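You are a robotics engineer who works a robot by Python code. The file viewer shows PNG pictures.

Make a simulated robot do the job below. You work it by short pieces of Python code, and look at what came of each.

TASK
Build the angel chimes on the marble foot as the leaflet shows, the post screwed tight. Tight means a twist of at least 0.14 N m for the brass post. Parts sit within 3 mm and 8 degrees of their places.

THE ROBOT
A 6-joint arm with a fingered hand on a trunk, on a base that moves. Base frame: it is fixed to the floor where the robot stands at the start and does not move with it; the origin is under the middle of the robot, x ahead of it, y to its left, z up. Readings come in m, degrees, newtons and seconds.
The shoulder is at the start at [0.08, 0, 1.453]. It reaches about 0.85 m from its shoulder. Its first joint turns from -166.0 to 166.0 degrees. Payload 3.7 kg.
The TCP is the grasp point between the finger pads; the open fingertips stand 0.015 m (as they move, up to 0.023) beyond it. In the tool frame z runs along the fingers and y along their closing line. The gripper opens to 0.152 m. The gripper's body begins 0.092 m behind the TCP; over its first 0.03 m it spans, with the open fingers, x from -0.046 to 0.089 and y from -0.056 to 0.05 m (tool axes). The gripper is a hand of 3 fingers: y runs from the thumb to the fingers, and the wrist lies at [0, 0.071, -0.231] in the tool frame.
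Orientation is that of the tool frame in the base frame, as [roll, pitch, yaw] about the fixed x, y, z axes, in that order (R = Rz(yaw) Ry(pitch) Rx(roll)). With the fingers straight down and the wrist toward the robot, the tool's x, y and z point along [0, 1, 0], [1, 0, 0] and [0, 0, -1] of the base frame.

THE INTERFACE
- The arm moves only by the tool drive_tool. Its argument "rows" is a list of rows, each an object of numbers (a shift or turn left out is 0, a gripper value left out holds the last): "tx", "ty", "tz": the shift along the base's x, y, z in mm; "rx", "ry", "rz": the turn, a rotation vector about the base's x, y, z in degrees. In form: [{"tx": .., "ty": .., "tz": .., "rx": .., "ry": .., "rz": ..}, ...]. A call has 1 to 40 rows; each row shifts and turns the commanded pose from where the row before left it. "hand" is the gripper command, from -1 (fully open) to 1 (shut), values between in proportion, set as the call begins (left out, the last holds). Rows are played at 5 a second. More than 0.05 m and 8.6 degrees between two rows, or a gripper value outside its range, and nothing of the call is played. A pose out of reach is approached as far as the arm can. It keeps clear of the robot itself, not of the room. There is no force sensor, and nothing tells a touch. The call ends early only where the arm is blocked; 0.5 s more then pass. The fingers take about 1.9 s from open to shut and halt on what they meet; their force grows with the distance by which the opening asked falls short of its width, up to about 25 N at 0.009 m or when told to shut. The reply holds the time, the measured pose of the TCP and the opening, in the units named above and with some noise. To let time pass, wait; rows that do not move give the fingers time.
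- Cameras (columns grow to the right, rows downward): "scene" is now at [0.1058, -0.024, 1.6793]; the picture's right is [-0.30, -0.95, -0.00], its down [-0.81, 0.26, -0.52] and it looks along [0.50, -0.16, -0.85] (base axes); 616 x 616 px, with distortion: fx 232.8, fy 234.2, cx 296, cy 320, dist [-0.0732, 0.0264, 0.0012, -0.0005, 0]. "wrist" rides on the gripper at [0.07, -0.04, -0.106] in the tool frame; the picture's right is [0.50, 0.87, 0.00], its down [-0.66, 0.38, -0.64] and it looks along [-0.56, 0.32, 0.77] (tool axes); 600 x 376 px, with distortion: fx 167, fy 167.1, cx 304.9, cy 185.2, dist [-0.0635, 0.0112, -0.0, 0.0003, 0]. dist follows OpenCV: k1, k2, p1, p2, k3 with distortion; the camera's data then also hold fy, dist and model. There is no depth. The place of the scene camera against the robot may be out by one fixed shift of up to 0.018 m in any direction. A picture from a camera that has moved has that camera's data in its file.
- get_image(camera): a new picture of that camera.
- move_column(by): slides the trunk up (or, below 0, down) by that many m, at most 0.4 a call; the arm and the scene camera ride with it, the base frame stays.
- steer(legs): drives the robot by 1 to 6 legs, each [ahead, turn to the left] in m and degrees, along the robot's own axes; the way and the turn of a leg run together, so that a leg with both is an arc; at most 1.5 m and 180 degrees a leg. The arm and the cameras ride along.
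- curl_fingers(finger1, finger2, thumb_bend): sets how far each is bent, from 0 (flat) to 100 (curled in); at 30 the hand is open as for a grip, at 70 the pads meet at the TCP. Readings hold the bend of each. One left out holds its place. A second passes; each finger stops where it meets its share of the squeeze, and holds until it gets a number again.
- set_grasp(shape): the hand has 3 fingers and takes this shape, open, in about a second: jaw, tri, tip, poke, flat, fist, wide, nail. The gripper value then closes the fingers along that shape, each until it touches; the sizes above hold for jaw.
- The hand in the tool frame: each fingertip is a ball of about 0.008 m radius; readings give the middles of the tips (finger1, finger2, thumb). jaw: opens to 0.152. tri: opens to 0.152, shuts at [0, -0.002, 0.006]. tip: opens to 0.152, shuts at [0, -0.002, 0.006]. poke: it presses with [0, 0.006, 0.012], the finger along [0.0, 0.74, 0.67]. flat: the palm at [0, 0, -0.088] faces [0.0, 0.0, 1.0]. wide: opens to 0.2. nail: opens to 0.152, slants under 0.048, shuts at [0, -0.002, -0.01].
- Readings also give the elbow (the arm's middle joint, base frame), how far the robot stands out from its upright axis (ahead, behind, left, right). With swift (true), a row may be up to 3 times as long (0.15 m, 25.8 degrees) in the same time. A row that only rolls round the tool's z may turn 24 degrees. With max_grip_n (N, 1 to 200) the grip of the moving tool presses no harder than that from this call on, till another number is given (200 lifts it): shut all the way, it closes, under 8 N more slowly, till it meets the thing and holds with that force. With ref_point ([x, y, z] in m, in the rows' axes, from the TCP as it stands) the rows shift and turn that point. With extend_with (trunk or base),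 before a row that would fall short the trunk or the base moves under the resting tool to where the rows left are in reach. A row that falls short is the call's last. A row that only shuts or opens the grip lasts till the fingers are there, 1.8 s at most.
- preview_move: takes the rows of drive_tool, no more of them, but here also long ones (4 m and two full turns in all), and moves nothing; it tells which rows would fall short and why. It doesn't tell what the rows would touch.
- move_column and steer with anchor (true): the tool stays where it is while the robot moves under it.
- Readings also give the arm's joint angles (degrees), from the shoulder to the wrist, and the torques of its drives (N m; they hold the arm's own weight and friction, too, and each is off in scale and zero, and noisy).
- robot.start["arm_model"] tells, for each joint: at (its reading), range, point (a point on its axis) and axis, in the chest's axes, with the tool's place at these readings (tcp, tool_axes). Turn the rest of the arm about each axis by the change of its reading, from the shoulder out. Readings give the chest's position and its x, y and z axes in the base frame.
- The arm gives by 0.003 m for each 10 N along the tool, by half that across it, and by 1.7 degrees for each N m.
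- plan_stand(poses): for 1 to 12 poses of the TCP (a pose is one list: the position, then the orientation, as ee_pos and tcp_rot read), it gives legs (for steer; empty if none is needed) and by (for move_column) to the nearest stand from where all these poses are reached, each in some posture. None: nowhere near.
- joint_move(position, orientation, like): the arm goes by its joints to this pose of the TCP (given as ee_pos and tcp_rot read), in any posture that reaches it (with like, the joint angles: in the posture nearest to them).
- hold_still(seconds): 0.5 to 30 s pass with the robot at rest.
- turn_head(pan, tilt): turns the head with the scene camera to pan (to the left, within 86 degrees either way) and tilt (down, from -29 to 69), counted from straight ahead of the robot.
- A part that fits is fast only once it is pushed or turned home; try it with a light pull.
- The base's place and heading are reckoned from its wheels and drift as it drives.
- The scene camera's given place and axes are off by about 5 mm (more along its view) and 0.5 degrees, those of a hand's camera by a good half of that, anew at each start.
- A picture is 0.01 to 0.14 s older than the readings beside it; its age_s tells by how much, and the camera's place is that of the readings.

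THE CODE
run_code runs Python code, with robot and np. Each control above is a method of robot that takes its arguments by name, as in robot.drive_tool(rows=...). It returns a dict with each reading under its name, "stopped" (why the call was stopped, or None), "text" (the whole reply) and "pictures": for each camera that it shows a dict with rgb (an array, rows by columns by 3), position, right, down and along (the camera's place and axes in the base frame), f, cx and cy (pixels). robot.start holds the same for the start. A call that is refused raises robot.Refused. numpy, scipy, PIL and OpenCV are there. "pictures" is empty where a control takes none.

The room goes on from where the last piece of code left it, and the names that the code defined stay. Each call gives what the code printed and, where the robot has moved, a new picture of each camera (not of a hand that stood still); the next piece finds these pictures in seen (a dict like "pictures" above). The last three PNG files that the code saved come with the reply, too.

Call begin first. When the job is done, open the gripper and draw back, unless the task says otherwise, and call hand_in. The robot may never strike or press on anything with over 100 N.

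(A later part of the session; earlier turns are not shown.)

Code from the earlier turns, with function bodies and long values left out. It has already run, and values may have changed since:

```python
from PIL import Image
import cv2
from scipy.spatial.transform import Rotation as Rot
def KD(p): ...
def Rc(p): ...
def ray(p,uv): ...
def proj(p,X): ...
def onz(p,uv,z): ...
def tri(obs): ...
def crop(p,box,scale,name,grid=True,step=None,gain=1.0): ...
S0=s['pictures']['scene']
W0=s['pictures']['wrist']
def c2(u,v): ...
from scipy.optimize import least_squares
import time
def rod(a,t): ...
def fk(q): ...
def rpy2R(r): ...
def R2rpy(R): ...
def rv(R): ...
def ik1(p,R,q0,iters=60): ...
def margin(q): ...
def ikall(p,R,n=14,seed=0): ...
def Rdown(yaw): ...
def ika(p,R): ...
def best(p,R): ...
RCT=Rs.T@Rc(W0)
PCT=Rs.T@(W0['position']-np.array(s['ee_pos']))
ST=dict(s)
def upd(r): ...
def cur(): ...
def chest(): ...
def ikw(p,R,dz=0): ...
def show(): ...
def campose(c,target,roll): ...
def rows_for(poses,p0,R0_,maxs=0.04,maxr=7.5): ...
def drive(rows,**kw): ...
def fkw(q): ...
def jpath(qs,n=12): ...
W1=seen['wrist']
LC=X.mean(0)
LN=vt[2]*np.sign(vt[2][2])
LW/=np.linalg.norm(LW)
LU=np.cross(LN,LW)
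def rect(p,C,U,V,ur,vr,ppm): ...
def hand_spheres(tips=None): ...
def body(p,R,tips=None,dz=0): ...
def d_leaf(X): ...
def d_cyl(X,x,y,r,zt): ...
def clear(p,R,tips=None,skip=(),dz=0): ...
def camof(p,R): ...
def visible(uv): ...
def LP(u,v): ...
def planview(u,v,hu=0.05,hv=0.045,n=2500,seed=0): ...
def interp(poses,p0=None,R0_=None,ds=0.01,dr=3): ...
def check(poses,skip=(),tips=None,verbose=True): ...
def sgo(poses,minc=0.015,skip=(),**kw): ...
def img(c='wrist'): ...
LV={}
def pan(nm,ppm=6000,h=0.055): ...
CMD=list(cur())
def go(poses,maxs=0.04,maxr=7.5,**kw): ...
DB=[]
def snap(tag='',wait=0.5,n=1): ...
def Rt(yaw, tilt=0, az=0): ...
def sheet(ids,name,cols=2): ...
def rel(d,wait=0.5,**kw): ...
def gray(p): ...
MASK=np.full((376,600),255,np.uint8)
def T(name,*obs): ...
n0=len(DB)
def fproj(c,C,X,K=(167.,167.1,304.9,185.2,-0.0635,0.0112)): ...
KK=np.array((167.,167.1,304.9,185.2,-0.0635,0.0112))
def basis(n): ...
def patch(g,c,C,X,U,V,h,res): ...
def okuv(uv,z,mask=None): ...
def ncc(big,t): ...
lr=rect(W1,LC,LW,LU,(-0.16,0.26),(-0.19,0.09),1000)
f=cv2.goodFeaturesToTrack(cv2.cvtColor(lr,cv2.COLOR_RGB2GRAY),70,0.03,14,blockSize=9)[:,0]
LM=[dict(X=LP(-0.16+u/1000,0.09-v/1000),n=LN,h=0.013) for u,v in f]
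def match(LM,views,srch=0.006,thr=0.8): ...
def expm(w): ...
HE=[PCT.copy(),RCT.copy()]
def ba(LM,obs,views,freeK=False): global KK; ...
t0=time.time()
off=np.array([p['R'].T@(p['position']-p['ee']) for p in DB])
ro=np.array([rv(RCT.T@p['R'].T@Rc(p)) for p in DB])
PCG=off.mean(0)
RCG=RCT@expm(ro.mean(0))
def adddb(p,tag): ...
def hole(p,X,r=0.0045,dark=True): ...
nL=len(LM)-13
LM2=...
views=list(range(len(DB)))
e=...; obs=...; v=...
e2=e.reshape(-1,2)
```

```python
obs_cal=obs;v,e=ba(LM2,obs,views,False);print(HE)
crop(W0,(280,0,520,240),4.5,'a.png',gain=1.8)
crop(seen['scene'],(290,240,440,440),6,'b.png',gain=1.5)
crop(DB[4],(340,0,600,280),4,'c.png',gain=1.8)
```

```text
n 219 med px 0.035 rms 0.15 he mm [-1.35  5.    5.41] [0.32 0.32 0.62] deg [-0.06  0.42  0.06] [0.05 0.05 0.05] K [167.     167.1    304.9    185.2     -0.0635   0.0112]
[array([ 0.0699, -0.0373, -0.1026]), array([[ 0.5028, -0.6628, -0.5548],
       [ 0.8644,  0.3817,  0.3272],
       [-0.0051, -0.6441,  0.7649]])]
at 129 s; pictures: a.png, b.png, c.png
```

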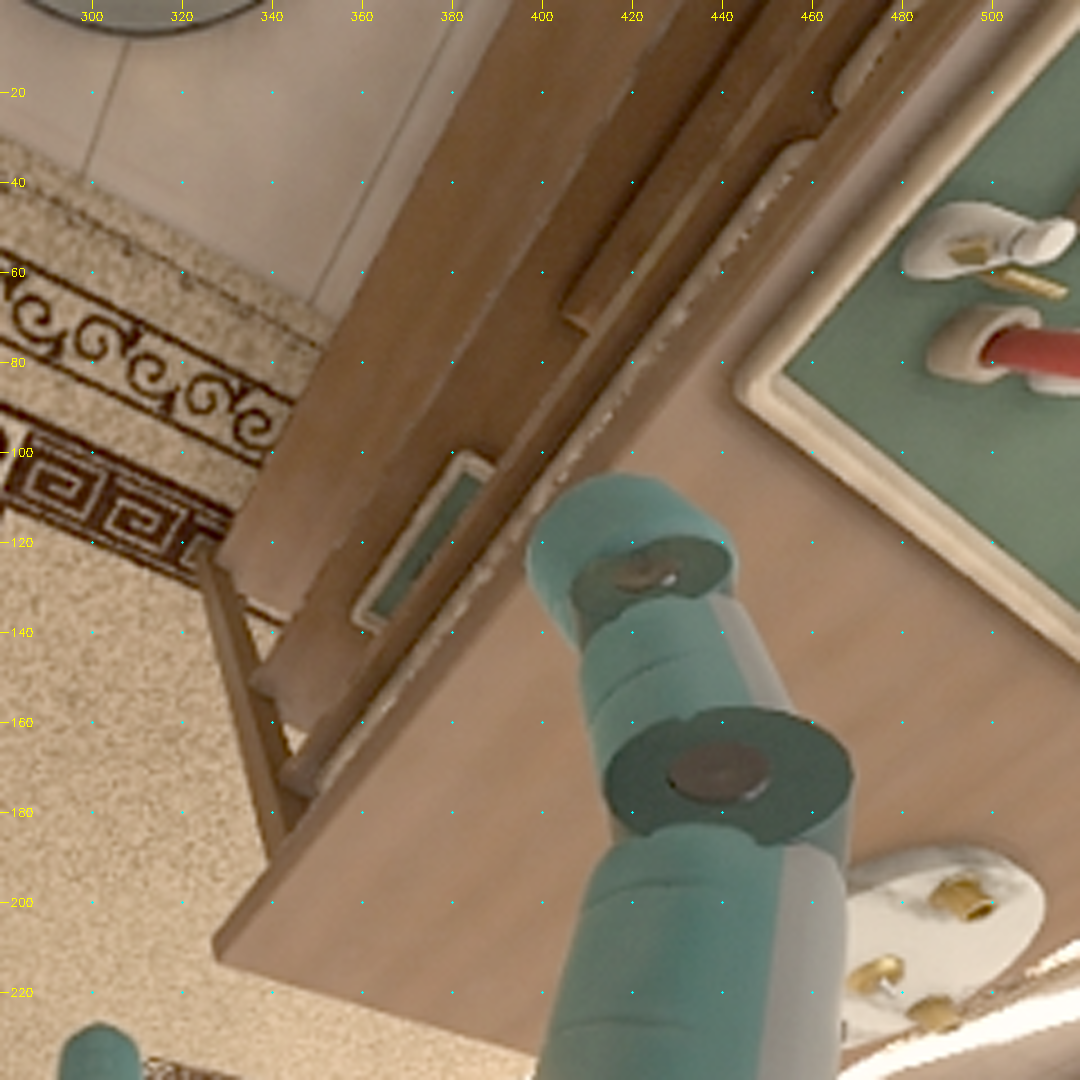

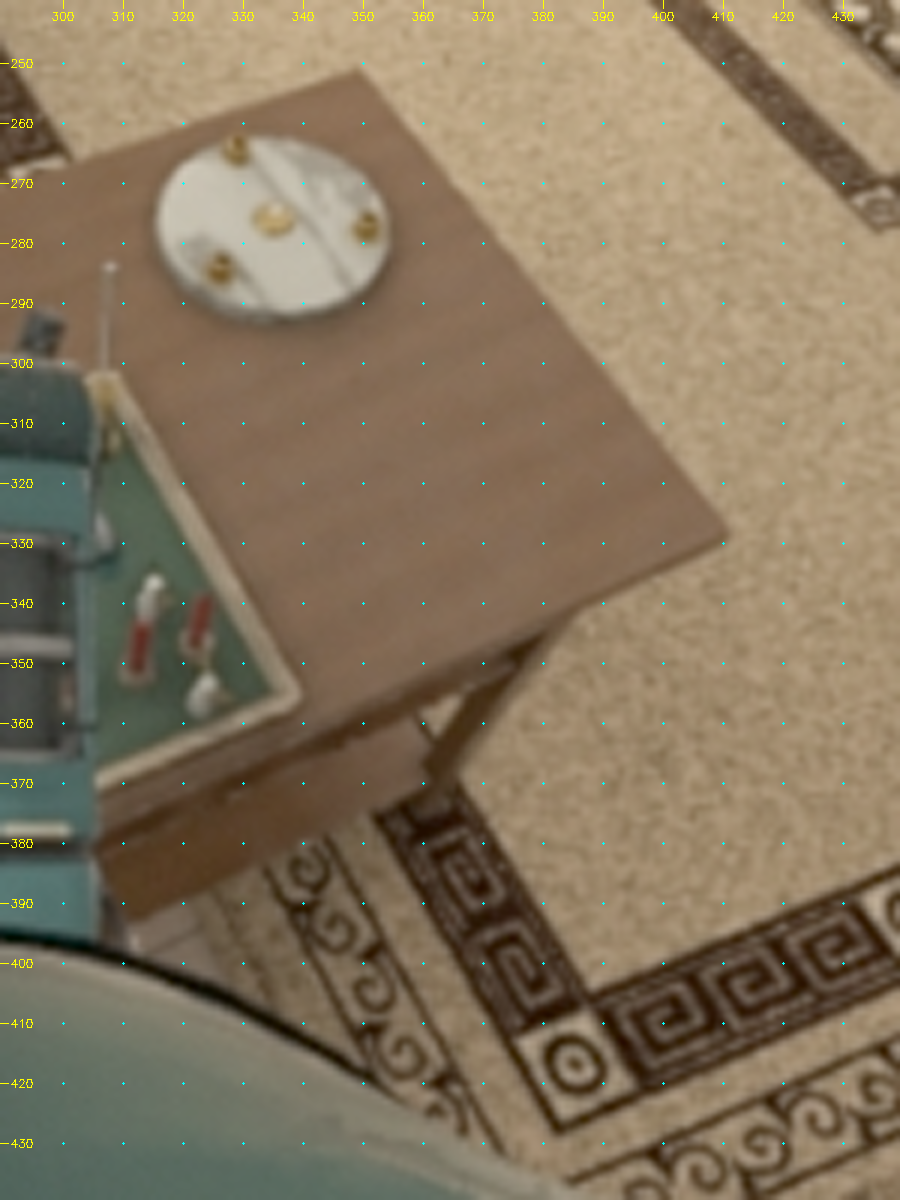

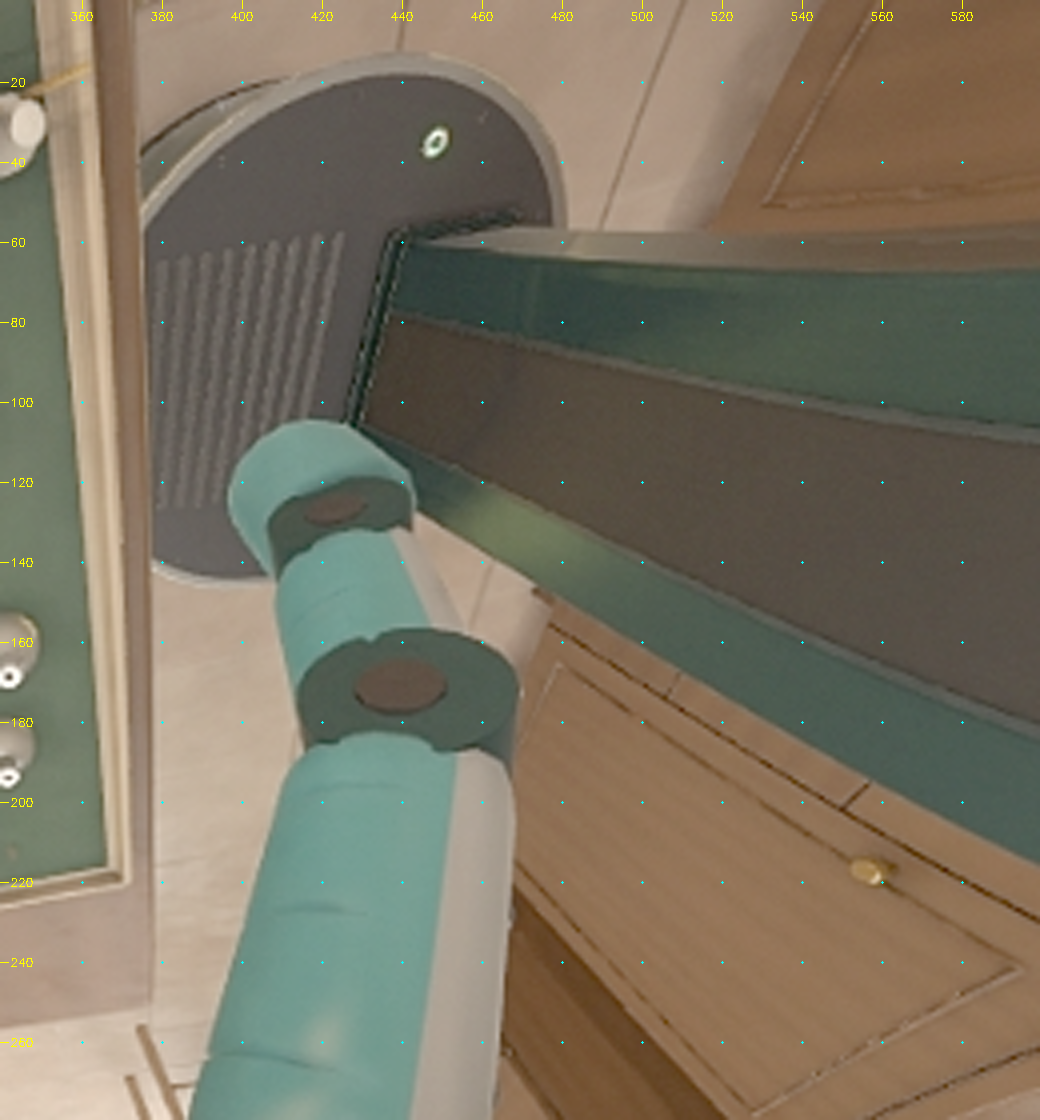

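```python
Sx=seen['scene']
print('FR corner',tri([(Sx,(411,328)),(W0,(329,213))]))
print('FR',onz(Sx,(411,328),0.782),'BR',onz(Sx,(349,251),0.782))
print('edge',onz(DB[4],(372,5),0.782),onz(DB[4],(377,150),0.782),onz(DB[4],(377,250),0.782))
print('leg foot',tri([(Sx,(362,371)),(W0,(323,123))]))
for z in (0.1,0.15,0.2,0.25): print(z,onz(Sx,(358,369.5),z),onz(Sx,(312,393),z),onz(W0,(329,122),z),onz(W0,(390,0),z))
print('cab',onz(DB[4],(517,56),0.08),onz(DB[4],(473,148),0.08),onz(DB[4],(506,56),0.0),onz(DB[4],(465,160),0.0))
for z in (0.15,0.2,0.25,0.3): print('base',z,[onz(DB[4],u,z)[:2].round(2) for u in ((376,48),(420,15),(460,17),(481,55),(400,145))])
HS=[]
for pan_,tilt in ((-80,55),(80,55)):
    r=upd(robot.turn_head(pan=pan_,tilt=tilt));HS.append(img('scene'))
r=upd(robot.turn_head(pan=-20,tilt=55))
Image.fromarray(np.hstack([h['rgb'] for h in HS[::-1]])).save('a.png')
```

```text
FR corner (array([ 0.4451, -0.6935,  0.7478]), [array([ 0., -0.]), array([ 0., -0.])])
FR [ 0.4327 -0.6687  0.782 ] BR [ 0.966  -0.6036  0.782 ]
edge [ 0.3816 -0.2602  0.782 ] [ 0.361  -0.0608  0.782 ] [0.3226 0.317  0.782 ]
leg foot (array([ 0.4839, -0.6544,  0.0242]), [array([0.3, 2.5]), array([1.9, 2.1])])
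0.1 [ 0.5026 -0.6089  0.1   ] [ 0.4474 -0.2436  0.1   ] [ 0.4727 -0.6068  0.1   ] [ 0.3961 -0.0469  0.1   ]
0.15 [ 0.4901 -0.5904  0.15  ] [ 0.4366 -0.2367  0.15  ] [ 0.4578 -0.5954  0.15  ] [ 0.385  -0.0636  0.15  ]
0.2 [ 0.4775 -0.5719  0.2   ] [ 0.4258 -0.2297  0.2   ] [ 0.4428 -0.5839  0.2   ] [ 0.3739 -0.0803  0.2   ]
0.25 [ 0.4649 -0.5534  0.25  ] [ 0.415  -0.2228  0.25  ] [ 0.4279 -0.5725  0.25  ] [ 0.3628 -0.0969  0.25  ]
cab [-0.5568 -0.0537  0.08  ] [-0.5678  0.4532  0.08  ] [-0.5821 -0.0491  0.    ] [-0.6352  0.61    0.    ]
base 0.15 [array([ 0.16, -0.19]), array([-0.01, -0.27]), array([-0.17, -0.24]), array([-0.32, -0.1 ]), array([-0.02,  0.31])]
base 0.2 [array([ 0.18, -0.19]), array([ 0.02, -0.27]), array([-0.14, -0.24]), array([-0.27, -0.1 ]), array([0.01, 0.28])]
base 0.25 [array([ 0.2 , -0.19]), array([ 0.05, -0.27]), array([-0.1 , -0.24]), array([-0.23, -0.11]), array([0.04, 0.25])]
base 0.3 [array([ 0.21, -0.2 ]), array([ 0.07, -0.27]), array([-0.07, -0.24]), array([-0.19, -0.12]), array([0.06, 0.22])]
at 135 s; pictures: scene, wrist, a.png
```

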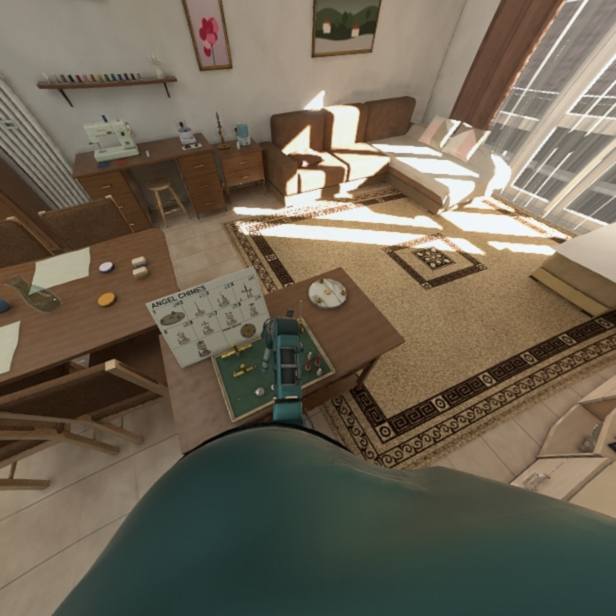

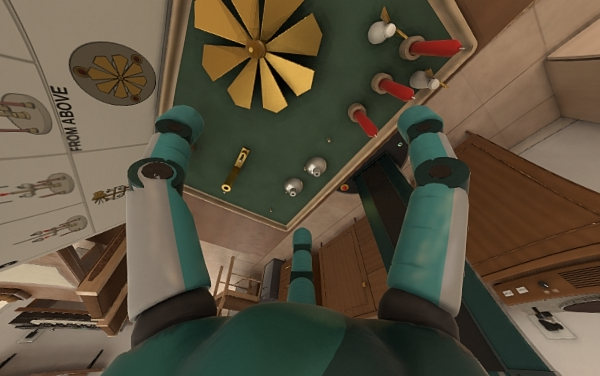

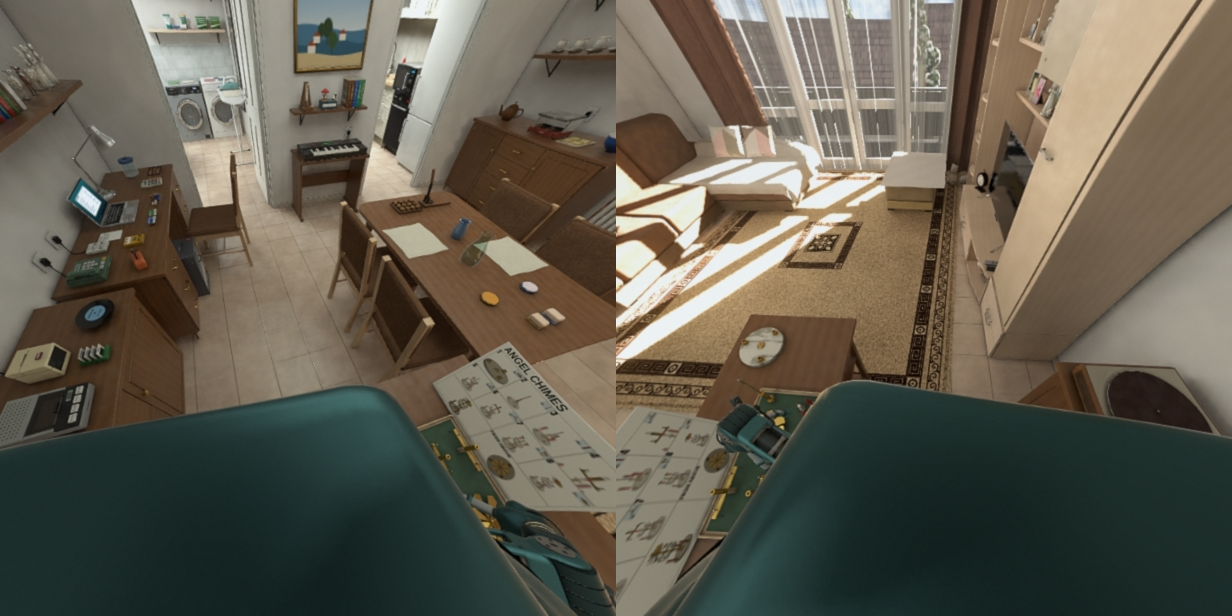

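```python
CMD[0]=CMD[0]+np.array([0.0019,-0.0009,0.0019])
sgo([(np.array([0.46,-0.05,0.98]),Rt(-60))])
def hand(v,**kw):
    r=upd(robot.drive_tool(rows=[dict(tx=0.)],hand=float(v),**kw));return r
FI=[]
for sh in ('jaw','tri','tip','nail'):
    upd(robot.set_grasp(shape=sh))
    for v in (-1,-0.5,0,0.3,0.5,0.7,0.85,1):
        r=hand(v);r=upd(robot.hold_still(seconds=0.5));print(sh,v,r['gripper_width'],r['bend'],r['fingertips'])
        if v in(0.5,0.85): FI.append(img())
upd(robot.set_grasp(shape='jaw'))
Image.fromarray(np.vstack([np.hstack([f['rgb'] for f in FI[i:i+2]]) for i in range(0,8,2)])).save('a.png')
```

```text
clear 0.040 c1 margin 21.9 jump 2.1 q_end [ 15.   8.   0. 110.  27. -87. 141.]
jaw -1 0.1517 [30.0, 30.0, 30.0] [[0.0737, 0.0421, 0.0059], [-0.0736, 0.042, 0.0069], [0.0005, -0.0843, 0.006]]
jaw -0.5 0.1124 [40.0, 40.0, 41.0] [[0.0569, 0.033, 0.0064], [-0.0558, 0.0335, 0.0061], [-0.0007, -0.0648, 0.0058]]
jaw 0 0.0753 [50.0, 51.0, 50.0] [[0.0397, 0.0225, 0.0058], [-0.0393, 0.0231, 0.0054], [-0.0004, -0.046, 0.006]]
jaw 0.3 0.0534 [56.0, 56.0, 56.0] [[0.0301, 0.0165, 0.0056], [-0.0305, 0.0165, 0.0064], [0.0002, -0.0349, 0.0061]]
jaw 0.5 0.0398 [60.0, 60.0, 59.0] [[0.0228, 0.0127, 0.0058], [-0.024, 0.0135, 0.0067], [0.0008, -0.0272, 0.0059]]
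jaw 0.7 0.0225 [65.0, 65.0, 64.0] [[0.0164, 0.0086, 0.0061], [-0.0151, 0.0095, 0.0064], [-0.0005, -0.0191, 0.006]]
jaw 0.85 0.012 [67.0, 67.0, 67.0] [[0.0116, 0.007, 0.0056], [-0.012, 0.0071, 0.0057], [0.0004, -0.0141, 0.0064]]
jaw 1 0.0 [71.0, 71.0, 70.0] [[0.0058, 0.0035, 0.0059], [-0.0061, 0.0032, 0.0055], [0.0002, -0.0059, 0.0062]]
tri -1 0.1511 [30.0, 30.0, 30.0] [[0.0731, 0.042, 0.0058], [-0.0722, 0.0422, 0.0062], [0.0005, -0.0844, 0.0061]]
tri -0.5 0.1116 [40.0, 40.0, 41.0] [[0.0566, 0.032, 0.0055], [-0.0564, 0.0327, 0.0054], [0.0001, -0.0651, 0.0059]]
tri 0 0.0759 [50.0, 50.0, 50.0] [[0.0404, 0.0222, 0.0067], [-0.0396, 0.0227, 0.0063], [0.0004, -0.0459, 0.006]]
tri 0.3 0.0521 [56.0, 56.0, 56.0] [[0.0305, 0.0176, 0.0071], [-0.03, 0.0175, 0.0063], [-0.0001, -0.035, 0.0059]]
tri 0.5 0.0375 [60.0, 60.0, 60.0] [[0.0231, 0.0129, 0.0063], [-0.0241, 0.0134, 0.0066], [-0.0004, -0.0269, 0.0058]]
tri 0.7 0.022 [64.0, 64.0, 64.0] [[0.017, 0.0095, 0.0055], [-0.0163, 0.01, 0.0067], [-0.0002, -0.0198, 0.0054]]
tri 0.85 0.0113 [67.0, 67.0, 67.0] [[0.0124, 0.007, 0.0066], [-0.0118, 0.0065, 0.0061], [0.0005, -0.0144, 0.006]]
tri 1 0.0 [71.0, 71.0, 70.0] [[0.0058, 0.003, 0.0061], [-0.0062, 0.0028, 0.0057], [0.0004, -0.0065, 0.0053]]
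tip -1 0.1519 [30.0, 30.0, 30.0] [[0.0733, 0.0422, 0.006], [-0.073, 0.0417, 0.0061], [-0.0002, -0.0849, 0.005]]
tip -0.5 0.113 [40.0, 40.0, 41.0] [[0.0563, 0.0332, 0.0062], [-0.0566, 0.0324, 0.0066], [0.0, -0.065, 0.006]]
tip 0 0.075 [50.0, 50.0, 50.0] [[0.0399, 0.023, 0.006], [-0.0385, 0.023, 0.0061], [-0.0003, -0.0468, 0.0062]]
tip 0.3 0.0523 [56.0, 56.0, 56.0] [[0.0299, 0.017, 0.0061], [-0.0298, 0.0171, 0.0058], [-0.0002, -0.035, 0.0064]]
tip 0.5 0.0382 [60.0, 60.0, 60.0] [[0.0242, 0.014, 0.0064], [-0.0232, 0.013, 0.0059], [-0.0002, -0.0273, 0.006]]
tip 0.7 0.0246 [64.0, 64.0, 64.0] [[0.0168, 0.0099, 0.0065], [-0.0169, 0.0102, 0.0057], [-0.0002, -0.0196, 0.0051]]
tip 0.85 0.0104 [67.0, 67.0, 67.0] [[0.0124, 0.0073, 0.006], [-0.0116, 0.0067, 0.0061], [-0.0006, -0.014, 0.0059]]
tip 1 0.0001 [71.0, 71.0, 71.0] [[0.0053, 0.0033, 0.0055], [-0.0049, 0.0029, 0.0058], [-0.0001, -0.0064, 0.0047]]
nail -1 0.1523 [30.0, 30.0, 30.0] [[0.0734, 0.0416, 0.0062], [-0.0726, 0.0424, 0.0072], [0.0, -0.0849, 0.0057]]
nail -0.5 0.1098 [40.0, 40.0, 41.0] [[0.0559, 0.0332, 0.0072], [-0.0566, 0.033, 0.0068], [-0.0002, -0.0654, 0.006]]
nail 0 0.0759 [50.0, 50.0, 50.0] [[0.0402, 0.0228, 0.0062], [-0.0403, 0.023, 0.0063], [0.0004, -0.0459, 0.0059]]
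nail 0.3 0.0516 [59.0, 59.0, 48.0] [[0.0311, 0.0176, -0.0056], [-0.0301, 0.0175, -0.0066], [-0.0002, -0.0354, -0.0065]]
nail 0.5 0.0379 [65.0, 65.0, 51.0] [[0.0227, 0.0147, -0.0103], [-0.0228, 0.0144, -0.01], [0.0002, -0.0269, -0.0093]]
nail 0.7 0.0221 [70.0, 70.0, 56.0] [[0.0172, 0.0092, -0.0094], [-0.0174, 0.0098, -0.0096], [0.0005, -0.0197, -0.0096]]
nail 0.85 0.0113 [73.0, 73.0, 59.0] [[0.0122, 0.0068, -0.0098], [-0.0123, 0.0071, -0.0103], [0.0003, -0.0137, -0.0095]]
nail 1 0.0 [75.0, 75.0, 88.0] [[0.0058, 0.0032, -0.0106], [-0.0064, 0.003, -0.0099], [0.0004, -0.006, -0.0087]]
at 193 s; pictures: scene, wrist, a.png
```

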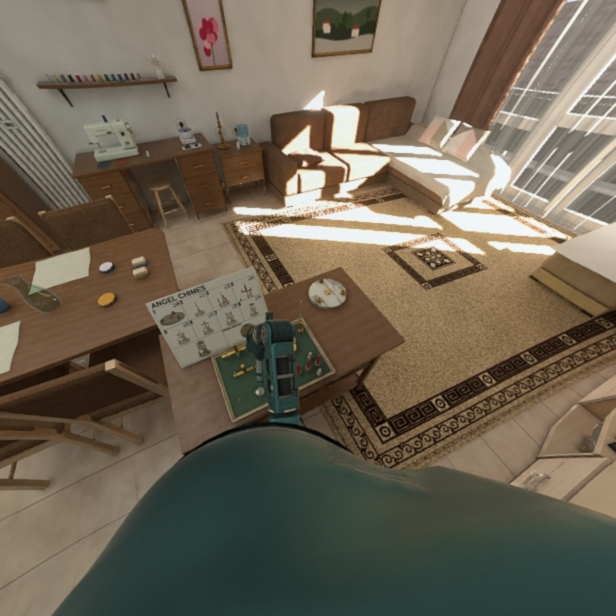

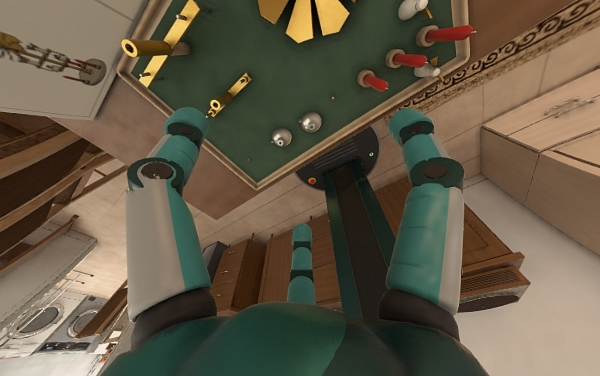

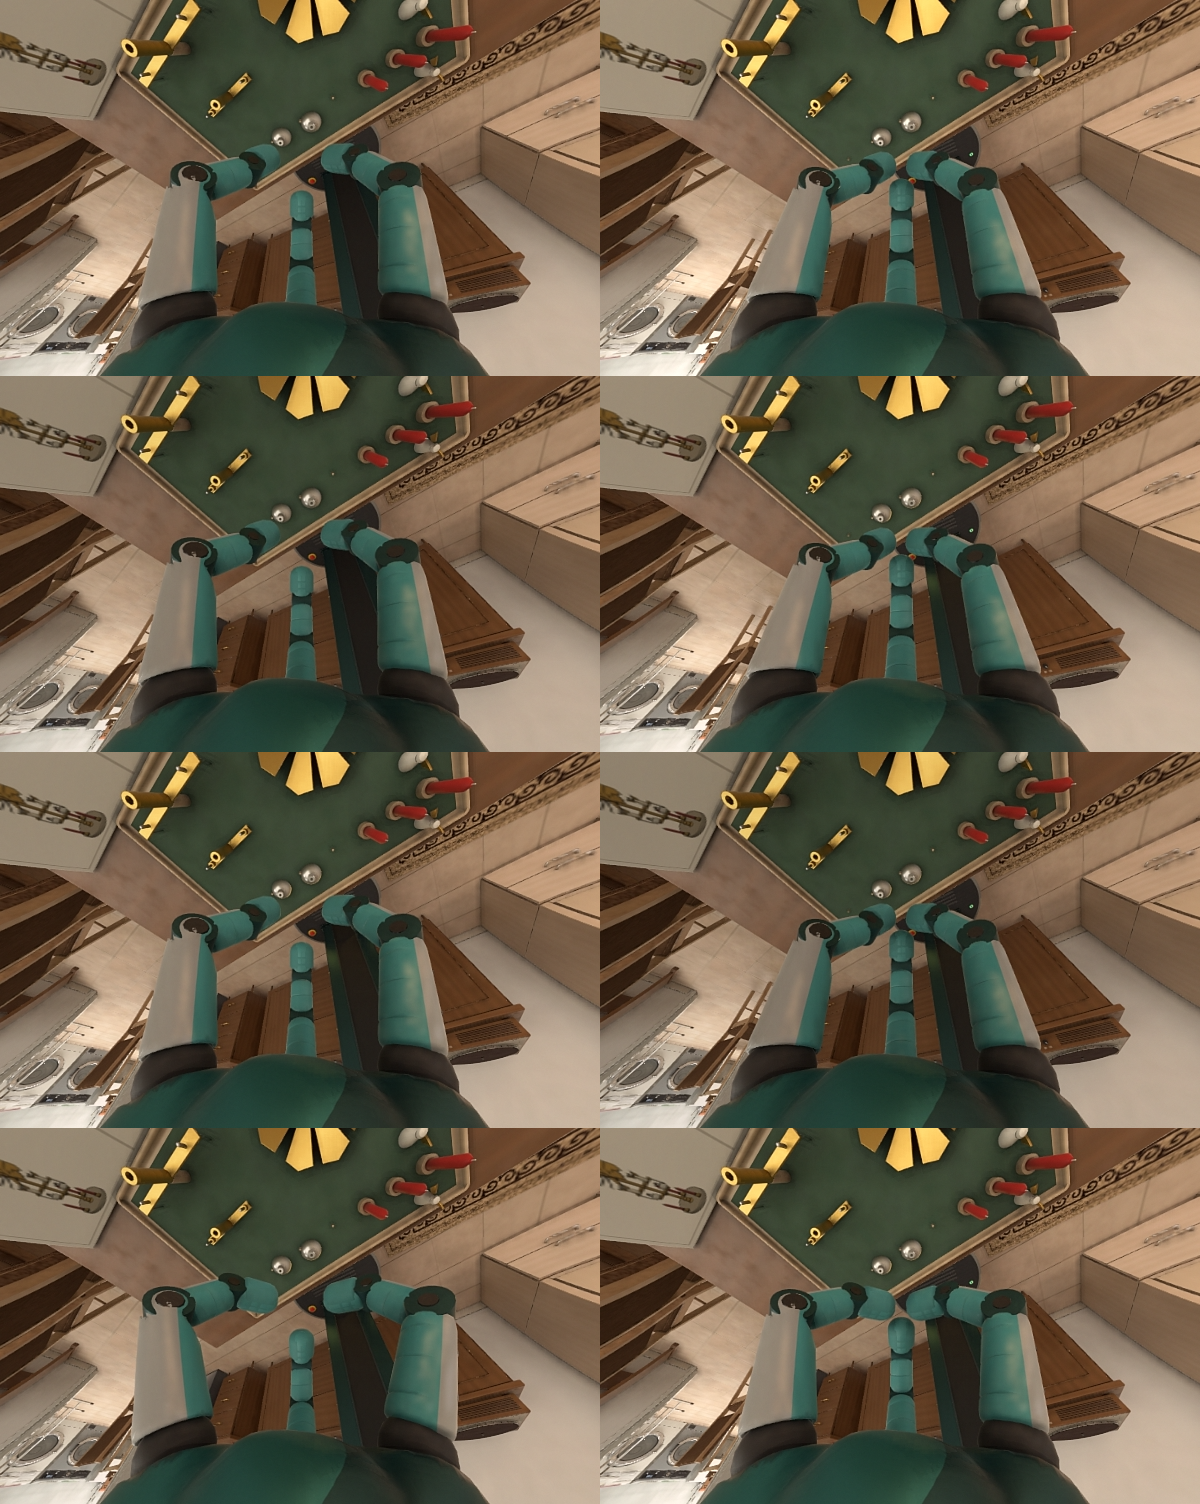

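```python
def toolcam(p): 
    C=HE[1];return dict(rgb=p['rgb'],position=HE[0],right=C[:,0],down=C[:,1],along=C[:,2],f=167.,fy=167.1,cx=304.9,cy=185.2,dist=W0['dist'])
ims=[]
for f in (FI[1],FI[0],W0):
    im=rect(toolcam(f),np.zeros(3),np.array([0,-1.,0]),np.array([0,0,-1.]),(-0.01,0.1),(-0.025,0.1),4000)[:498,:438].copy()
    for a in range(0,100,10):
        for b in range(-20,100,10): cv2.circle(im,(int((a+10)*4),int((100-b)*4)),1,(255,255,0),-1)
    cv2.circle(im,(40,400),3,(255,0,0),-1);ims.append(im)
for im,y in zip(ims,(14,27.3,84.3)): cv2.circle(im,(int((y+10)*4),424),32,(255,0,255),1)
Image.fromarray(np.hstack(ims)).save('a.png')
crop(FI[1],(230,130,380,260),7,'b.png',gain=1.4)
```

```text
at 193 s; pictures: a.png, b.png
```

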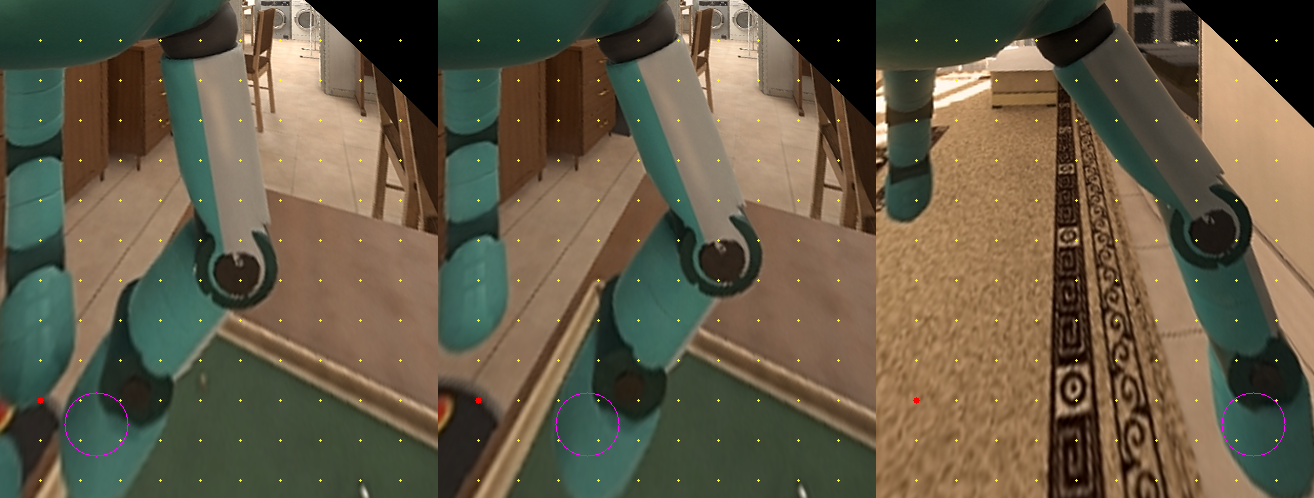

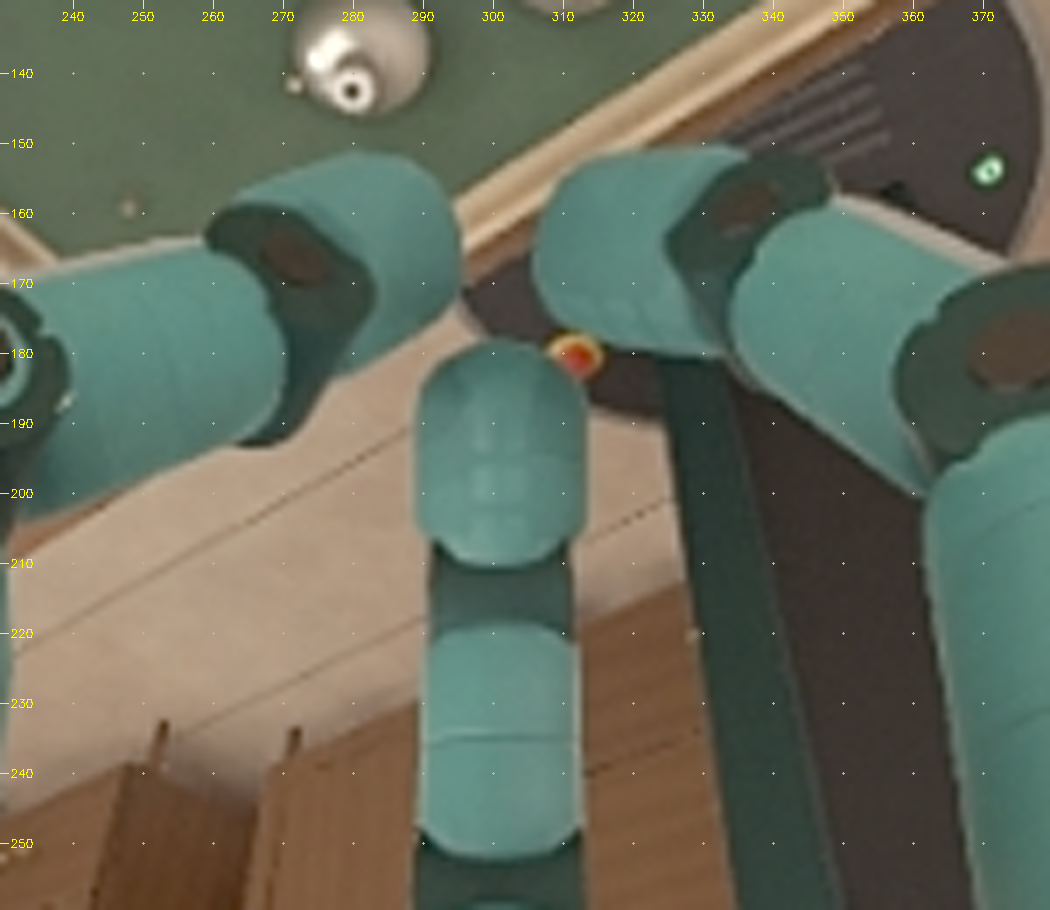

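```python
print('wardrobe',onz(HS[0],(374,357),0),'rug corner',onz(S0,(383,428),0),onz(HS[0],(334,395),0))
sgo([(np.array([0.44,-0.03,1.08]),Rt(-75))])
r=upd(robot.steer(legs=[[0,-74.2],[0.403,0],[0,79]]));print(r['text'])
CMD[0],CMD[1]=cur()
```

```text
wardrobe [-0.4309 -0.9986  0.    ] rug corner [ 0.1023 -0.6352  0.    ] [-0.1382 -0.6417  0.    ]
clear 0.092 c1 margin 7.2 jump 2.6 q_end [   9.   12.    0.  130.   16. -104.  165.]
clock: 203.8
ee_pos: [0.5601, -0.3682, 1.0824]
tcp_rot: [-179.9, 0.1, -70.1]
gripper_width: 0.1508
shape: jaw
bend: [30.0, 30.0, 31.0]
fingertips: [[0.0727, 0.042, 0.0068], [-0.0728, 0.0421, 0.0064], [-0.0001, -0.0847, 0.0063]]
joint angles: [13.9, 12.4, 0.0, 129.2, 19.7, -104.4, 163.1]
joint torques: [0.06, 13.01, 0.29, 4.44, 0.14, 0.56, 0.0]
elbow: [0.3061, -0.3908, 1.1274]
trunk travel left (down, up): [-0.813, 0.027]
robot x, y, heading: [0.1219, -0.3768, 4.9]
stands out: [0.532, 0.268, 0.307, 0.305]
chest position: [0.1201, -0.3502, 1.4552]
chest axes: [[0.9962, 0.0872, -0.0014], [-0.0872, 0.996, -0.0217], [-0.0005, 0.0218, 0.9998]]
head pan, tilt: [-20.0, 55.0]
at 204 s; pictures: scene, wrist
```

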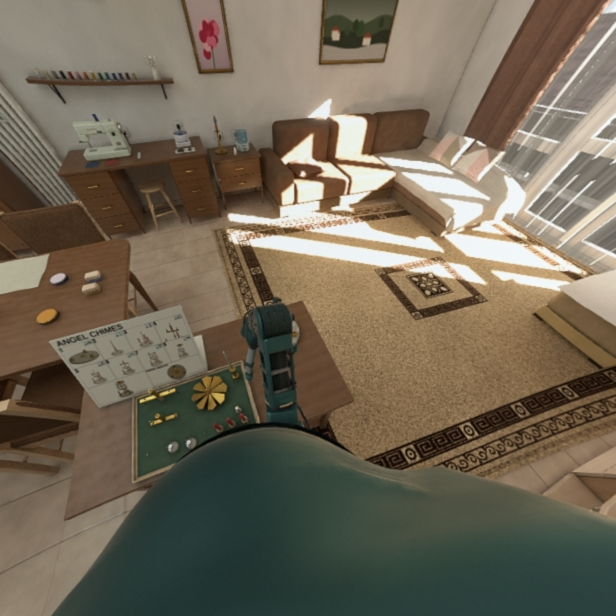

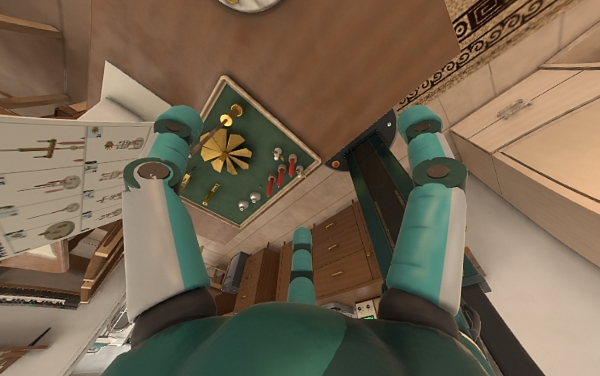

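```python
_snap=snap
def snap(tag='',wait=0.5,n=1):
    p=_snap(tag,wait,n);p['g']=gray(p).astype(np.float32)
    e2=p['position']-p['R']@PCG; p['ee_raw']=p['ee'].copy();p['ee']=(p['ee']+e2)/2
    p['c']=p['ee']+p['R']@HE[0];p['C']=p['R']@HE[1];return p
def cam(p):
    C=p['C'];return dict(rgb=p['rgb'],position=p['c'],right=C[:,0],down=C[:,1],along=C[:,2],f=167.,fy=167.1,cx=304.9,cy=185.2,dist=W0['dist'])
def P(p,X): return fproj(p['c'],p['C'],np.array(X,float),KK)[0]
def T(name,*obs):
    X,e=tri([(cam(DB[i]),uv) for i,uv in obs]);print(name,X,[x.tolist() for x in e]);return X
def over(p,box,scale,pts=(),lines=(),name=None,gain=1.3,grid=True):
    box=[max(0,int(box[0])),max(0,int(box[1])),int(box[2]),int(box[3])]
    c=crop(p,box,scale,None,grid=grid,gain=gain)
    f=lambda uv:((np.array(uv)-box[:2]+.5)*scale-.5)
    for X in pts:
        u=f(P(p,X));cv2.drawMarker(c,(int(round(u[0])),int(round(u[1]))),(255,0,255),cv2.MARKER_CROSS,9,1)
    for L in lines:
        u=f(P(p,L));cv2.polylines(c,[np.round(u*16).astype(np.int32)],False,(255,0,255),1,cv2.LINE_AA,4)
    if name: Image.fromarray(c).save(name)
    return c
p=snap('new')
over(p,(180,60,330,240),6,[l['X'] for l in LM2[-6:]]+[(0.631,-0.238,1.005)],name='a.png');
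```

```text
21 new ee [ 0.5584 -0.3701  1.0848] err mm [-1.7 -1.9  2.4] deg [ 0.03 -0.09 -0.1 ] chest [ 0.1187 -0.3504  1.4537]
at 204 s; pictures: scene, wrist, a.png
```

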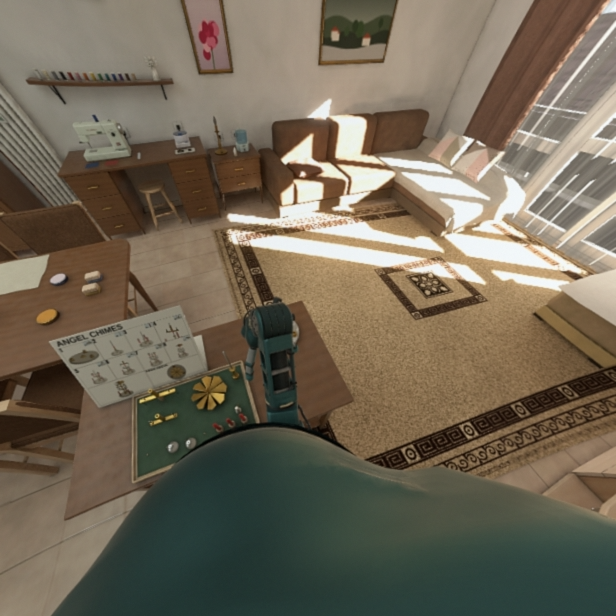

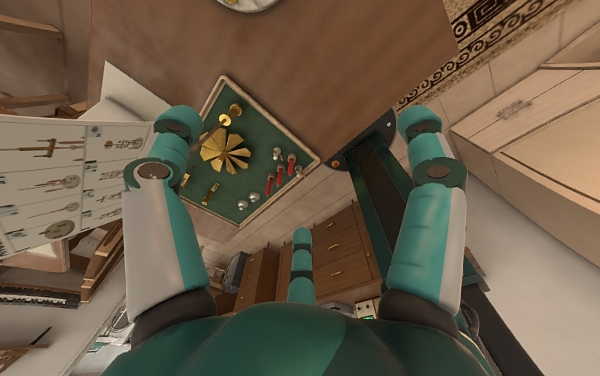

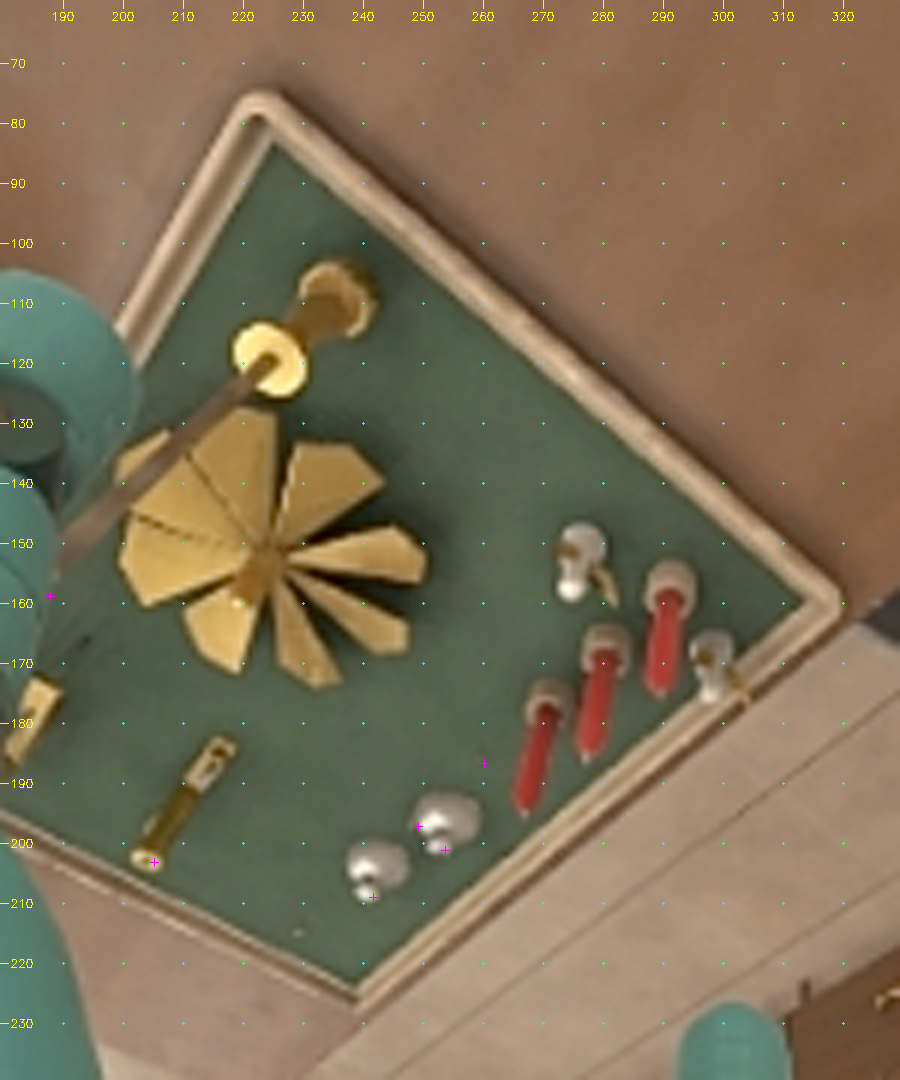

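```python
def yawmap(p,dzs=(0,-0.05,-0.1,-0.15,-0.2,-0.25),tilt=0,az=0):
    for dz in dzs:
        ok=[y for y in range(-270,90,5) if ikw(np.array(p),Rt(y,tilt,az),dz)[1]>3 and ikw(np.array(p),Rt(y,tilt,az),dz)[0][3]>12]
        seg=[];
        for y in ok:
            if seg and y-seg[-1][1]==5: seg[-1][1]=y
            else: seg.append([y,y])
        print('  dz',dz,seg)
for n,p in dict(post=(0.631,-0.238,0.99),postup=(0.631,-0.238,1.04),foot=(0.778,-0.438,1.02),footup=(0.778,-0.438,1.06),footlow=(0.778,-0.438,0.88),cupA=(0.745,-0.378,0.89),cupB=(0.7525,-0.512,0.89),cupC=(0.859,-0.439,0.89),cand=(0.456,-0.205,0.865),carr=(0.614,0.051,0.875),barm=(0.534,0.043,0.83),bell=(0.43,0.01,0.81),ang=(0.422,-0.239,0.825)).items():
    print(n);yawmap(p)
```

```text
post
  dz 0 [[-165, -90], [-65, 15]]
  dz -0.05 [[-155, -90], [-60, 5]]
  dz -0.1 [[-140, -90], [-60, -10]]
  dz -0.15 [[-120, -95], [-55, -30]]
  dz -0.2 []
  dz -0.25 []
postup
  dz 0 [[-155, -90], [-60, 5]]
  dz -0.05 [[-140, -90], [-60, -10]]
  dz -0.1 [[-120, -95], [-55, -30]]
  dz -0.15 []
  dz -0.2 []
  dz -0.25 []
foot
  dz 0 [[-170, -110], [-85, -25]]
  dz -0.05 [[-185, -110], [-85, -15]]
  dz -0.1 [[-190, -110], [-85, -5]]
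  dz -0.15 [[-200, -115], [-85, 0]]
  dz -0.2 [[-200, -200], [-190, -115], [-80, 0]]
  dz -0.25 [[-175, -115], [-80, -20]]
footup
  dz 0 [[-180, -110], [-85, -15]]
  dz -0.05 [[-190, -110], [-85, -10]]
  dz -0.1 [[-195, -115], [-85, 0]]
  dz -0.15 [[-200, -115], [-85, 0]]
  dz -0.2 [[-180, -115], [-80, -15]]
  dz -0.25 [[-170, -115], [-80, -25]]
footlow
  dz 0 []
  dz -0.05 [[-135, -110], [-90, -65]]
  dz -0.1 [[-160, -110], [-90, -40]]
  dz -0.15 [[-175, -110], [-85, -25]]
  dz -0.2 [[-185, -110], [-85, -15]]
  dz -0.25 [[-195, -110], [-85, -5]]
cupA
  dz 0 [[-145, -100], [-85, -45]]
  dz -0.05 [[-170, -105], [-85, -20]]
  dz -0.1 [[-190, -105], [-80, 0]]
  dz -0.15 [[-205, -105], [-80, 15]]
  dz -0.2 [[-190, -105], [-80, 5]]
  dz -0.25 [[-175, -110], [-75, -10]]
cupB
  dz 0 []
  dz -0.05 [[-155, -115], [-95, -60]]
  dz -0.1 [[-175, -115], [-95, -40]]
  dz -0.15 [[-190, -120], [-95, -25]]
  dz -0.2 [[-200, -120], [-95, -10]]
  dz -0.25 [[-210, -120], [-90, -5]]
cupC
  dz 0 []
  dz -0.05 []
  dz -0.1 []
  dz -0.15 []
  dz -0.2 []
  dz -0.25 [[-115, -110], [-85, -80]]
cand
  dz 0 [[-165, -70], [-50, 45]]
  dz -0.05 [[-150, -70], [-50, 30]]
  dz -0.1 [[-140, -70], [-50, 15]]
  dz -0.15 [[-125, -75], [-45, 5]]
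  dz -0.2 [[-105, -75], [-45, -15]]
  dz -0.25 []
carr
  dz 0 []
  dz -0.05 [[-95, -55], [-35, 0]]
  dz -0.1 [[-115, -55], [-35, 20]]
  dz -0.15 [[-130, -60], [-35, 40]]
  dz -0.2 [[-145, -60], [-35, 50]]
  dz -0.25 [[-150, -60], [-30, 60]]
barm
  dz 0 [[-80, -50], [-35, 0]]
  dz -0.05 [[-115, -50], [-30, 35]]
  dz -0.1 [[-140, -50], [-30, 60]]
  dz -0.15 [[-165, -50], [-30, 85]]
  dz -0.2 [[-140, -55], [-25, 60]]
  dz -0.25 [[-125, -55], [-25, 45]]
bell
  dz 0 [[-135, -40], [-25, 70]]
  dz -0.05 [[-270, -245], [-185, -40], [-25, 85]]
  dz -0.1 [[-145, -45], [-20, 80]]
  dz -0.15 [[-130, -45], [-20, 65]]
  dz -0.2 [[-115, -45], [-20, 50]]
  dz -0.25 [[-100, -45], [-15, 35]]
ang
  dz 0 [[-180, -70], [-55, 55]]
  dz -0.05 [[-165, -70], [-55, 35]]
  dz -0.1 [[-150, -75], [-55, 20]]
  dz -0.15 [[-135, -75], [-50, 10]]
  dz -0.2 [[-120, -75], [-50, -5]]
  dz -0.25 []
at 204 s; pictures: none, as the robot has not moved
```

```python
def column(by,anchor=False):
    p0=np.array(ST['chest position'])
    r=upd(robot.move_column(by=float(by),anchor=anchor) if anchor else robot.move_column(by=float(by)))
    r=upd(robot.hold_still(seconds=0.5))
    CMD[0],CMD[1]=cur();show()
def trygo(poses,**kw):
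    try: sgo(poses,**kw);return True
    except RuntimeError as e: print(e);return False
sgo([(np.array([0.70,-0.46,1.08]),Rt(-70))])
column(-0.1)
n0=len(DB)
for p,R in [((0.76,-0.44,0.93),Rt(-75)),((0.775,-0.44,0.87),Rt(-80)),((0.76,-0.44,0.88),Rt(-45)),((0.77,-0.44,0.89),Rt(0,15,-5)),((0.78,-0.43,0.90),Rt(45,30,-5)),((0.79,-0.43,0.91),Rt(90,35,-5)),((0.79,-0.44,0.91),Rt(135,30,-5)),((0.78,-0.44,0.89),Rt(175,15,-5)),((0.775,-0.44,0.87),Rt(-150)),((0.775,-0.44,0.93),Rt(-125))]:
    if trygo([(np.array(p),R)]): snap('foot')
sheet(list(range(n0,len(DB))),'a.png')
```

```text
clear 0.109 post margin 9.7 jump 2.8 q_end [ 23.  34.   0.  90.  24. -90. 150.]
t 208.8 pos [0.7008, -0.4618, 0.98] rot [-179.6, 0.1, -70.2] w 0.1508 bend [30.0, 30.0, 31.0] q [22.4, 33.5, 0.0, 89.9, 24.0, -89.7, 150.4] chest [0.1187, -0.3529, 1.3561]
clear 0.084 foot margin 19.3 jump 3.0 q_end [ 17.  39.   0.  67.  19. -71. 153.]
22 foot ee [ 0.7612 -0.441   0.9311] err mm [ 1.2 -1.   1.1] deg [-0.24  0.14 -0.  ] chest [ 0.1186 -0.3529  1.356 ]
clear 0.024 foot margin 18.2 jump 3.1 q_end [ 16.  42.   0.  50.  18. -55. 154.]
23 foot ee [ 0.7739 -0.441   0.8684] err mm [-1.1 -1.  -1.6] deg [-0.25  0.26  0.3 ] chest [ 0.1187 -0.3529  1.356 ]
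clear 0.024 foot margin 22.4 jump 3.6 q_end [ 20.  46.   0.  45.  37. -72. 114.]
24 foot ee [ 0.7595 -0.4409  0.8798] err mm [-0.5 -0.9 -0.2] deg [-0.28 -0.14  0.1 ] chest [ 0.1188 -0.353   1.356 ]
clear 0.027 foot margin 25.7 jump 3.0 q_end [ 22.  47.   0.  43.  42. -89.  67.]
25 foot ee [ 0.7686 -0.4398  0.8901] err mm [-1.4  0.2  0.1] deg [-0.16 -0.16  0.08] chest [ 0.1188 -0.3529  1.356 ]
clear 0.023 foot margin 13.4 jump 2.6 q_end [  18.   43.    0.   53.   25. -102.   29.]
26 foot ee [ 0.78   -0.4298  0.8996] err mm [ 0.   0.2 -0.4] deg [-0.12 -0.07  0.26] chest [ 0.1187 -0.3528  1.356 ]
clear 0.016 foot margin 10.3 jump 2.6 q_end [  12.   43.    0.   56.   -2. -104.   -7.]
27 foot ee [ 0.7886 -0.431   0.9086] err mm [-1.4 -1.  -1.4] deg [-0.33  0.    0.  ] chest [ 0.1188 -0.3528  1.356 ]
clear 0.017 foot margin 10.9 jump 2.4 q_end [  8.  43.   0.  55. -29. -97. -44.]
28 foot ee [ 0.7883 -0.4384  0.9099] err mm [-1.7  1.6 -0.1] deg [-0.25 -0.14 -0.13] chest [ 0.1188 -0.3529  1.356 ]
clear 0.026 foot margin 18.6 jump 2.5 q_end [  6.  45.   0.  47. -40. -82. -79.]
29 foot ee [ 0.7782 -0.4397  0.8892] err mm [-1.8  0.3 -0.8] deg [-0.21 -0.18  0.05] chest [ 0.1188 -0.3528  1.356 ]
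clear 0.023 foot margin 30.0 jump 3.0 q_end [   8.   51.    0.   32.  -36.  -64. -112.]
30 foot ee [ 0.7752 -0.4415  0.8706] err mm [ 0.2 -1.5  0.6] deg [ 0.14 -0.04 -0.1 ] chest [ 0.1187 -0.3529  1.356 ]
clear 0.031 foot margin 23.1 jump 5.3 q_end [  10.   43.    0.   61.  -19.  -69. -149.]
31 foot ee [ 0.7743 -0.4394  0.9277] err mm [-0.7  0.6 -2.3] deg [-0.2  -0.11  0.1 ] chest [ 0.1187 -0.353   1.356 ]
at 230 s; pictures: scene, wrist, a.png
```

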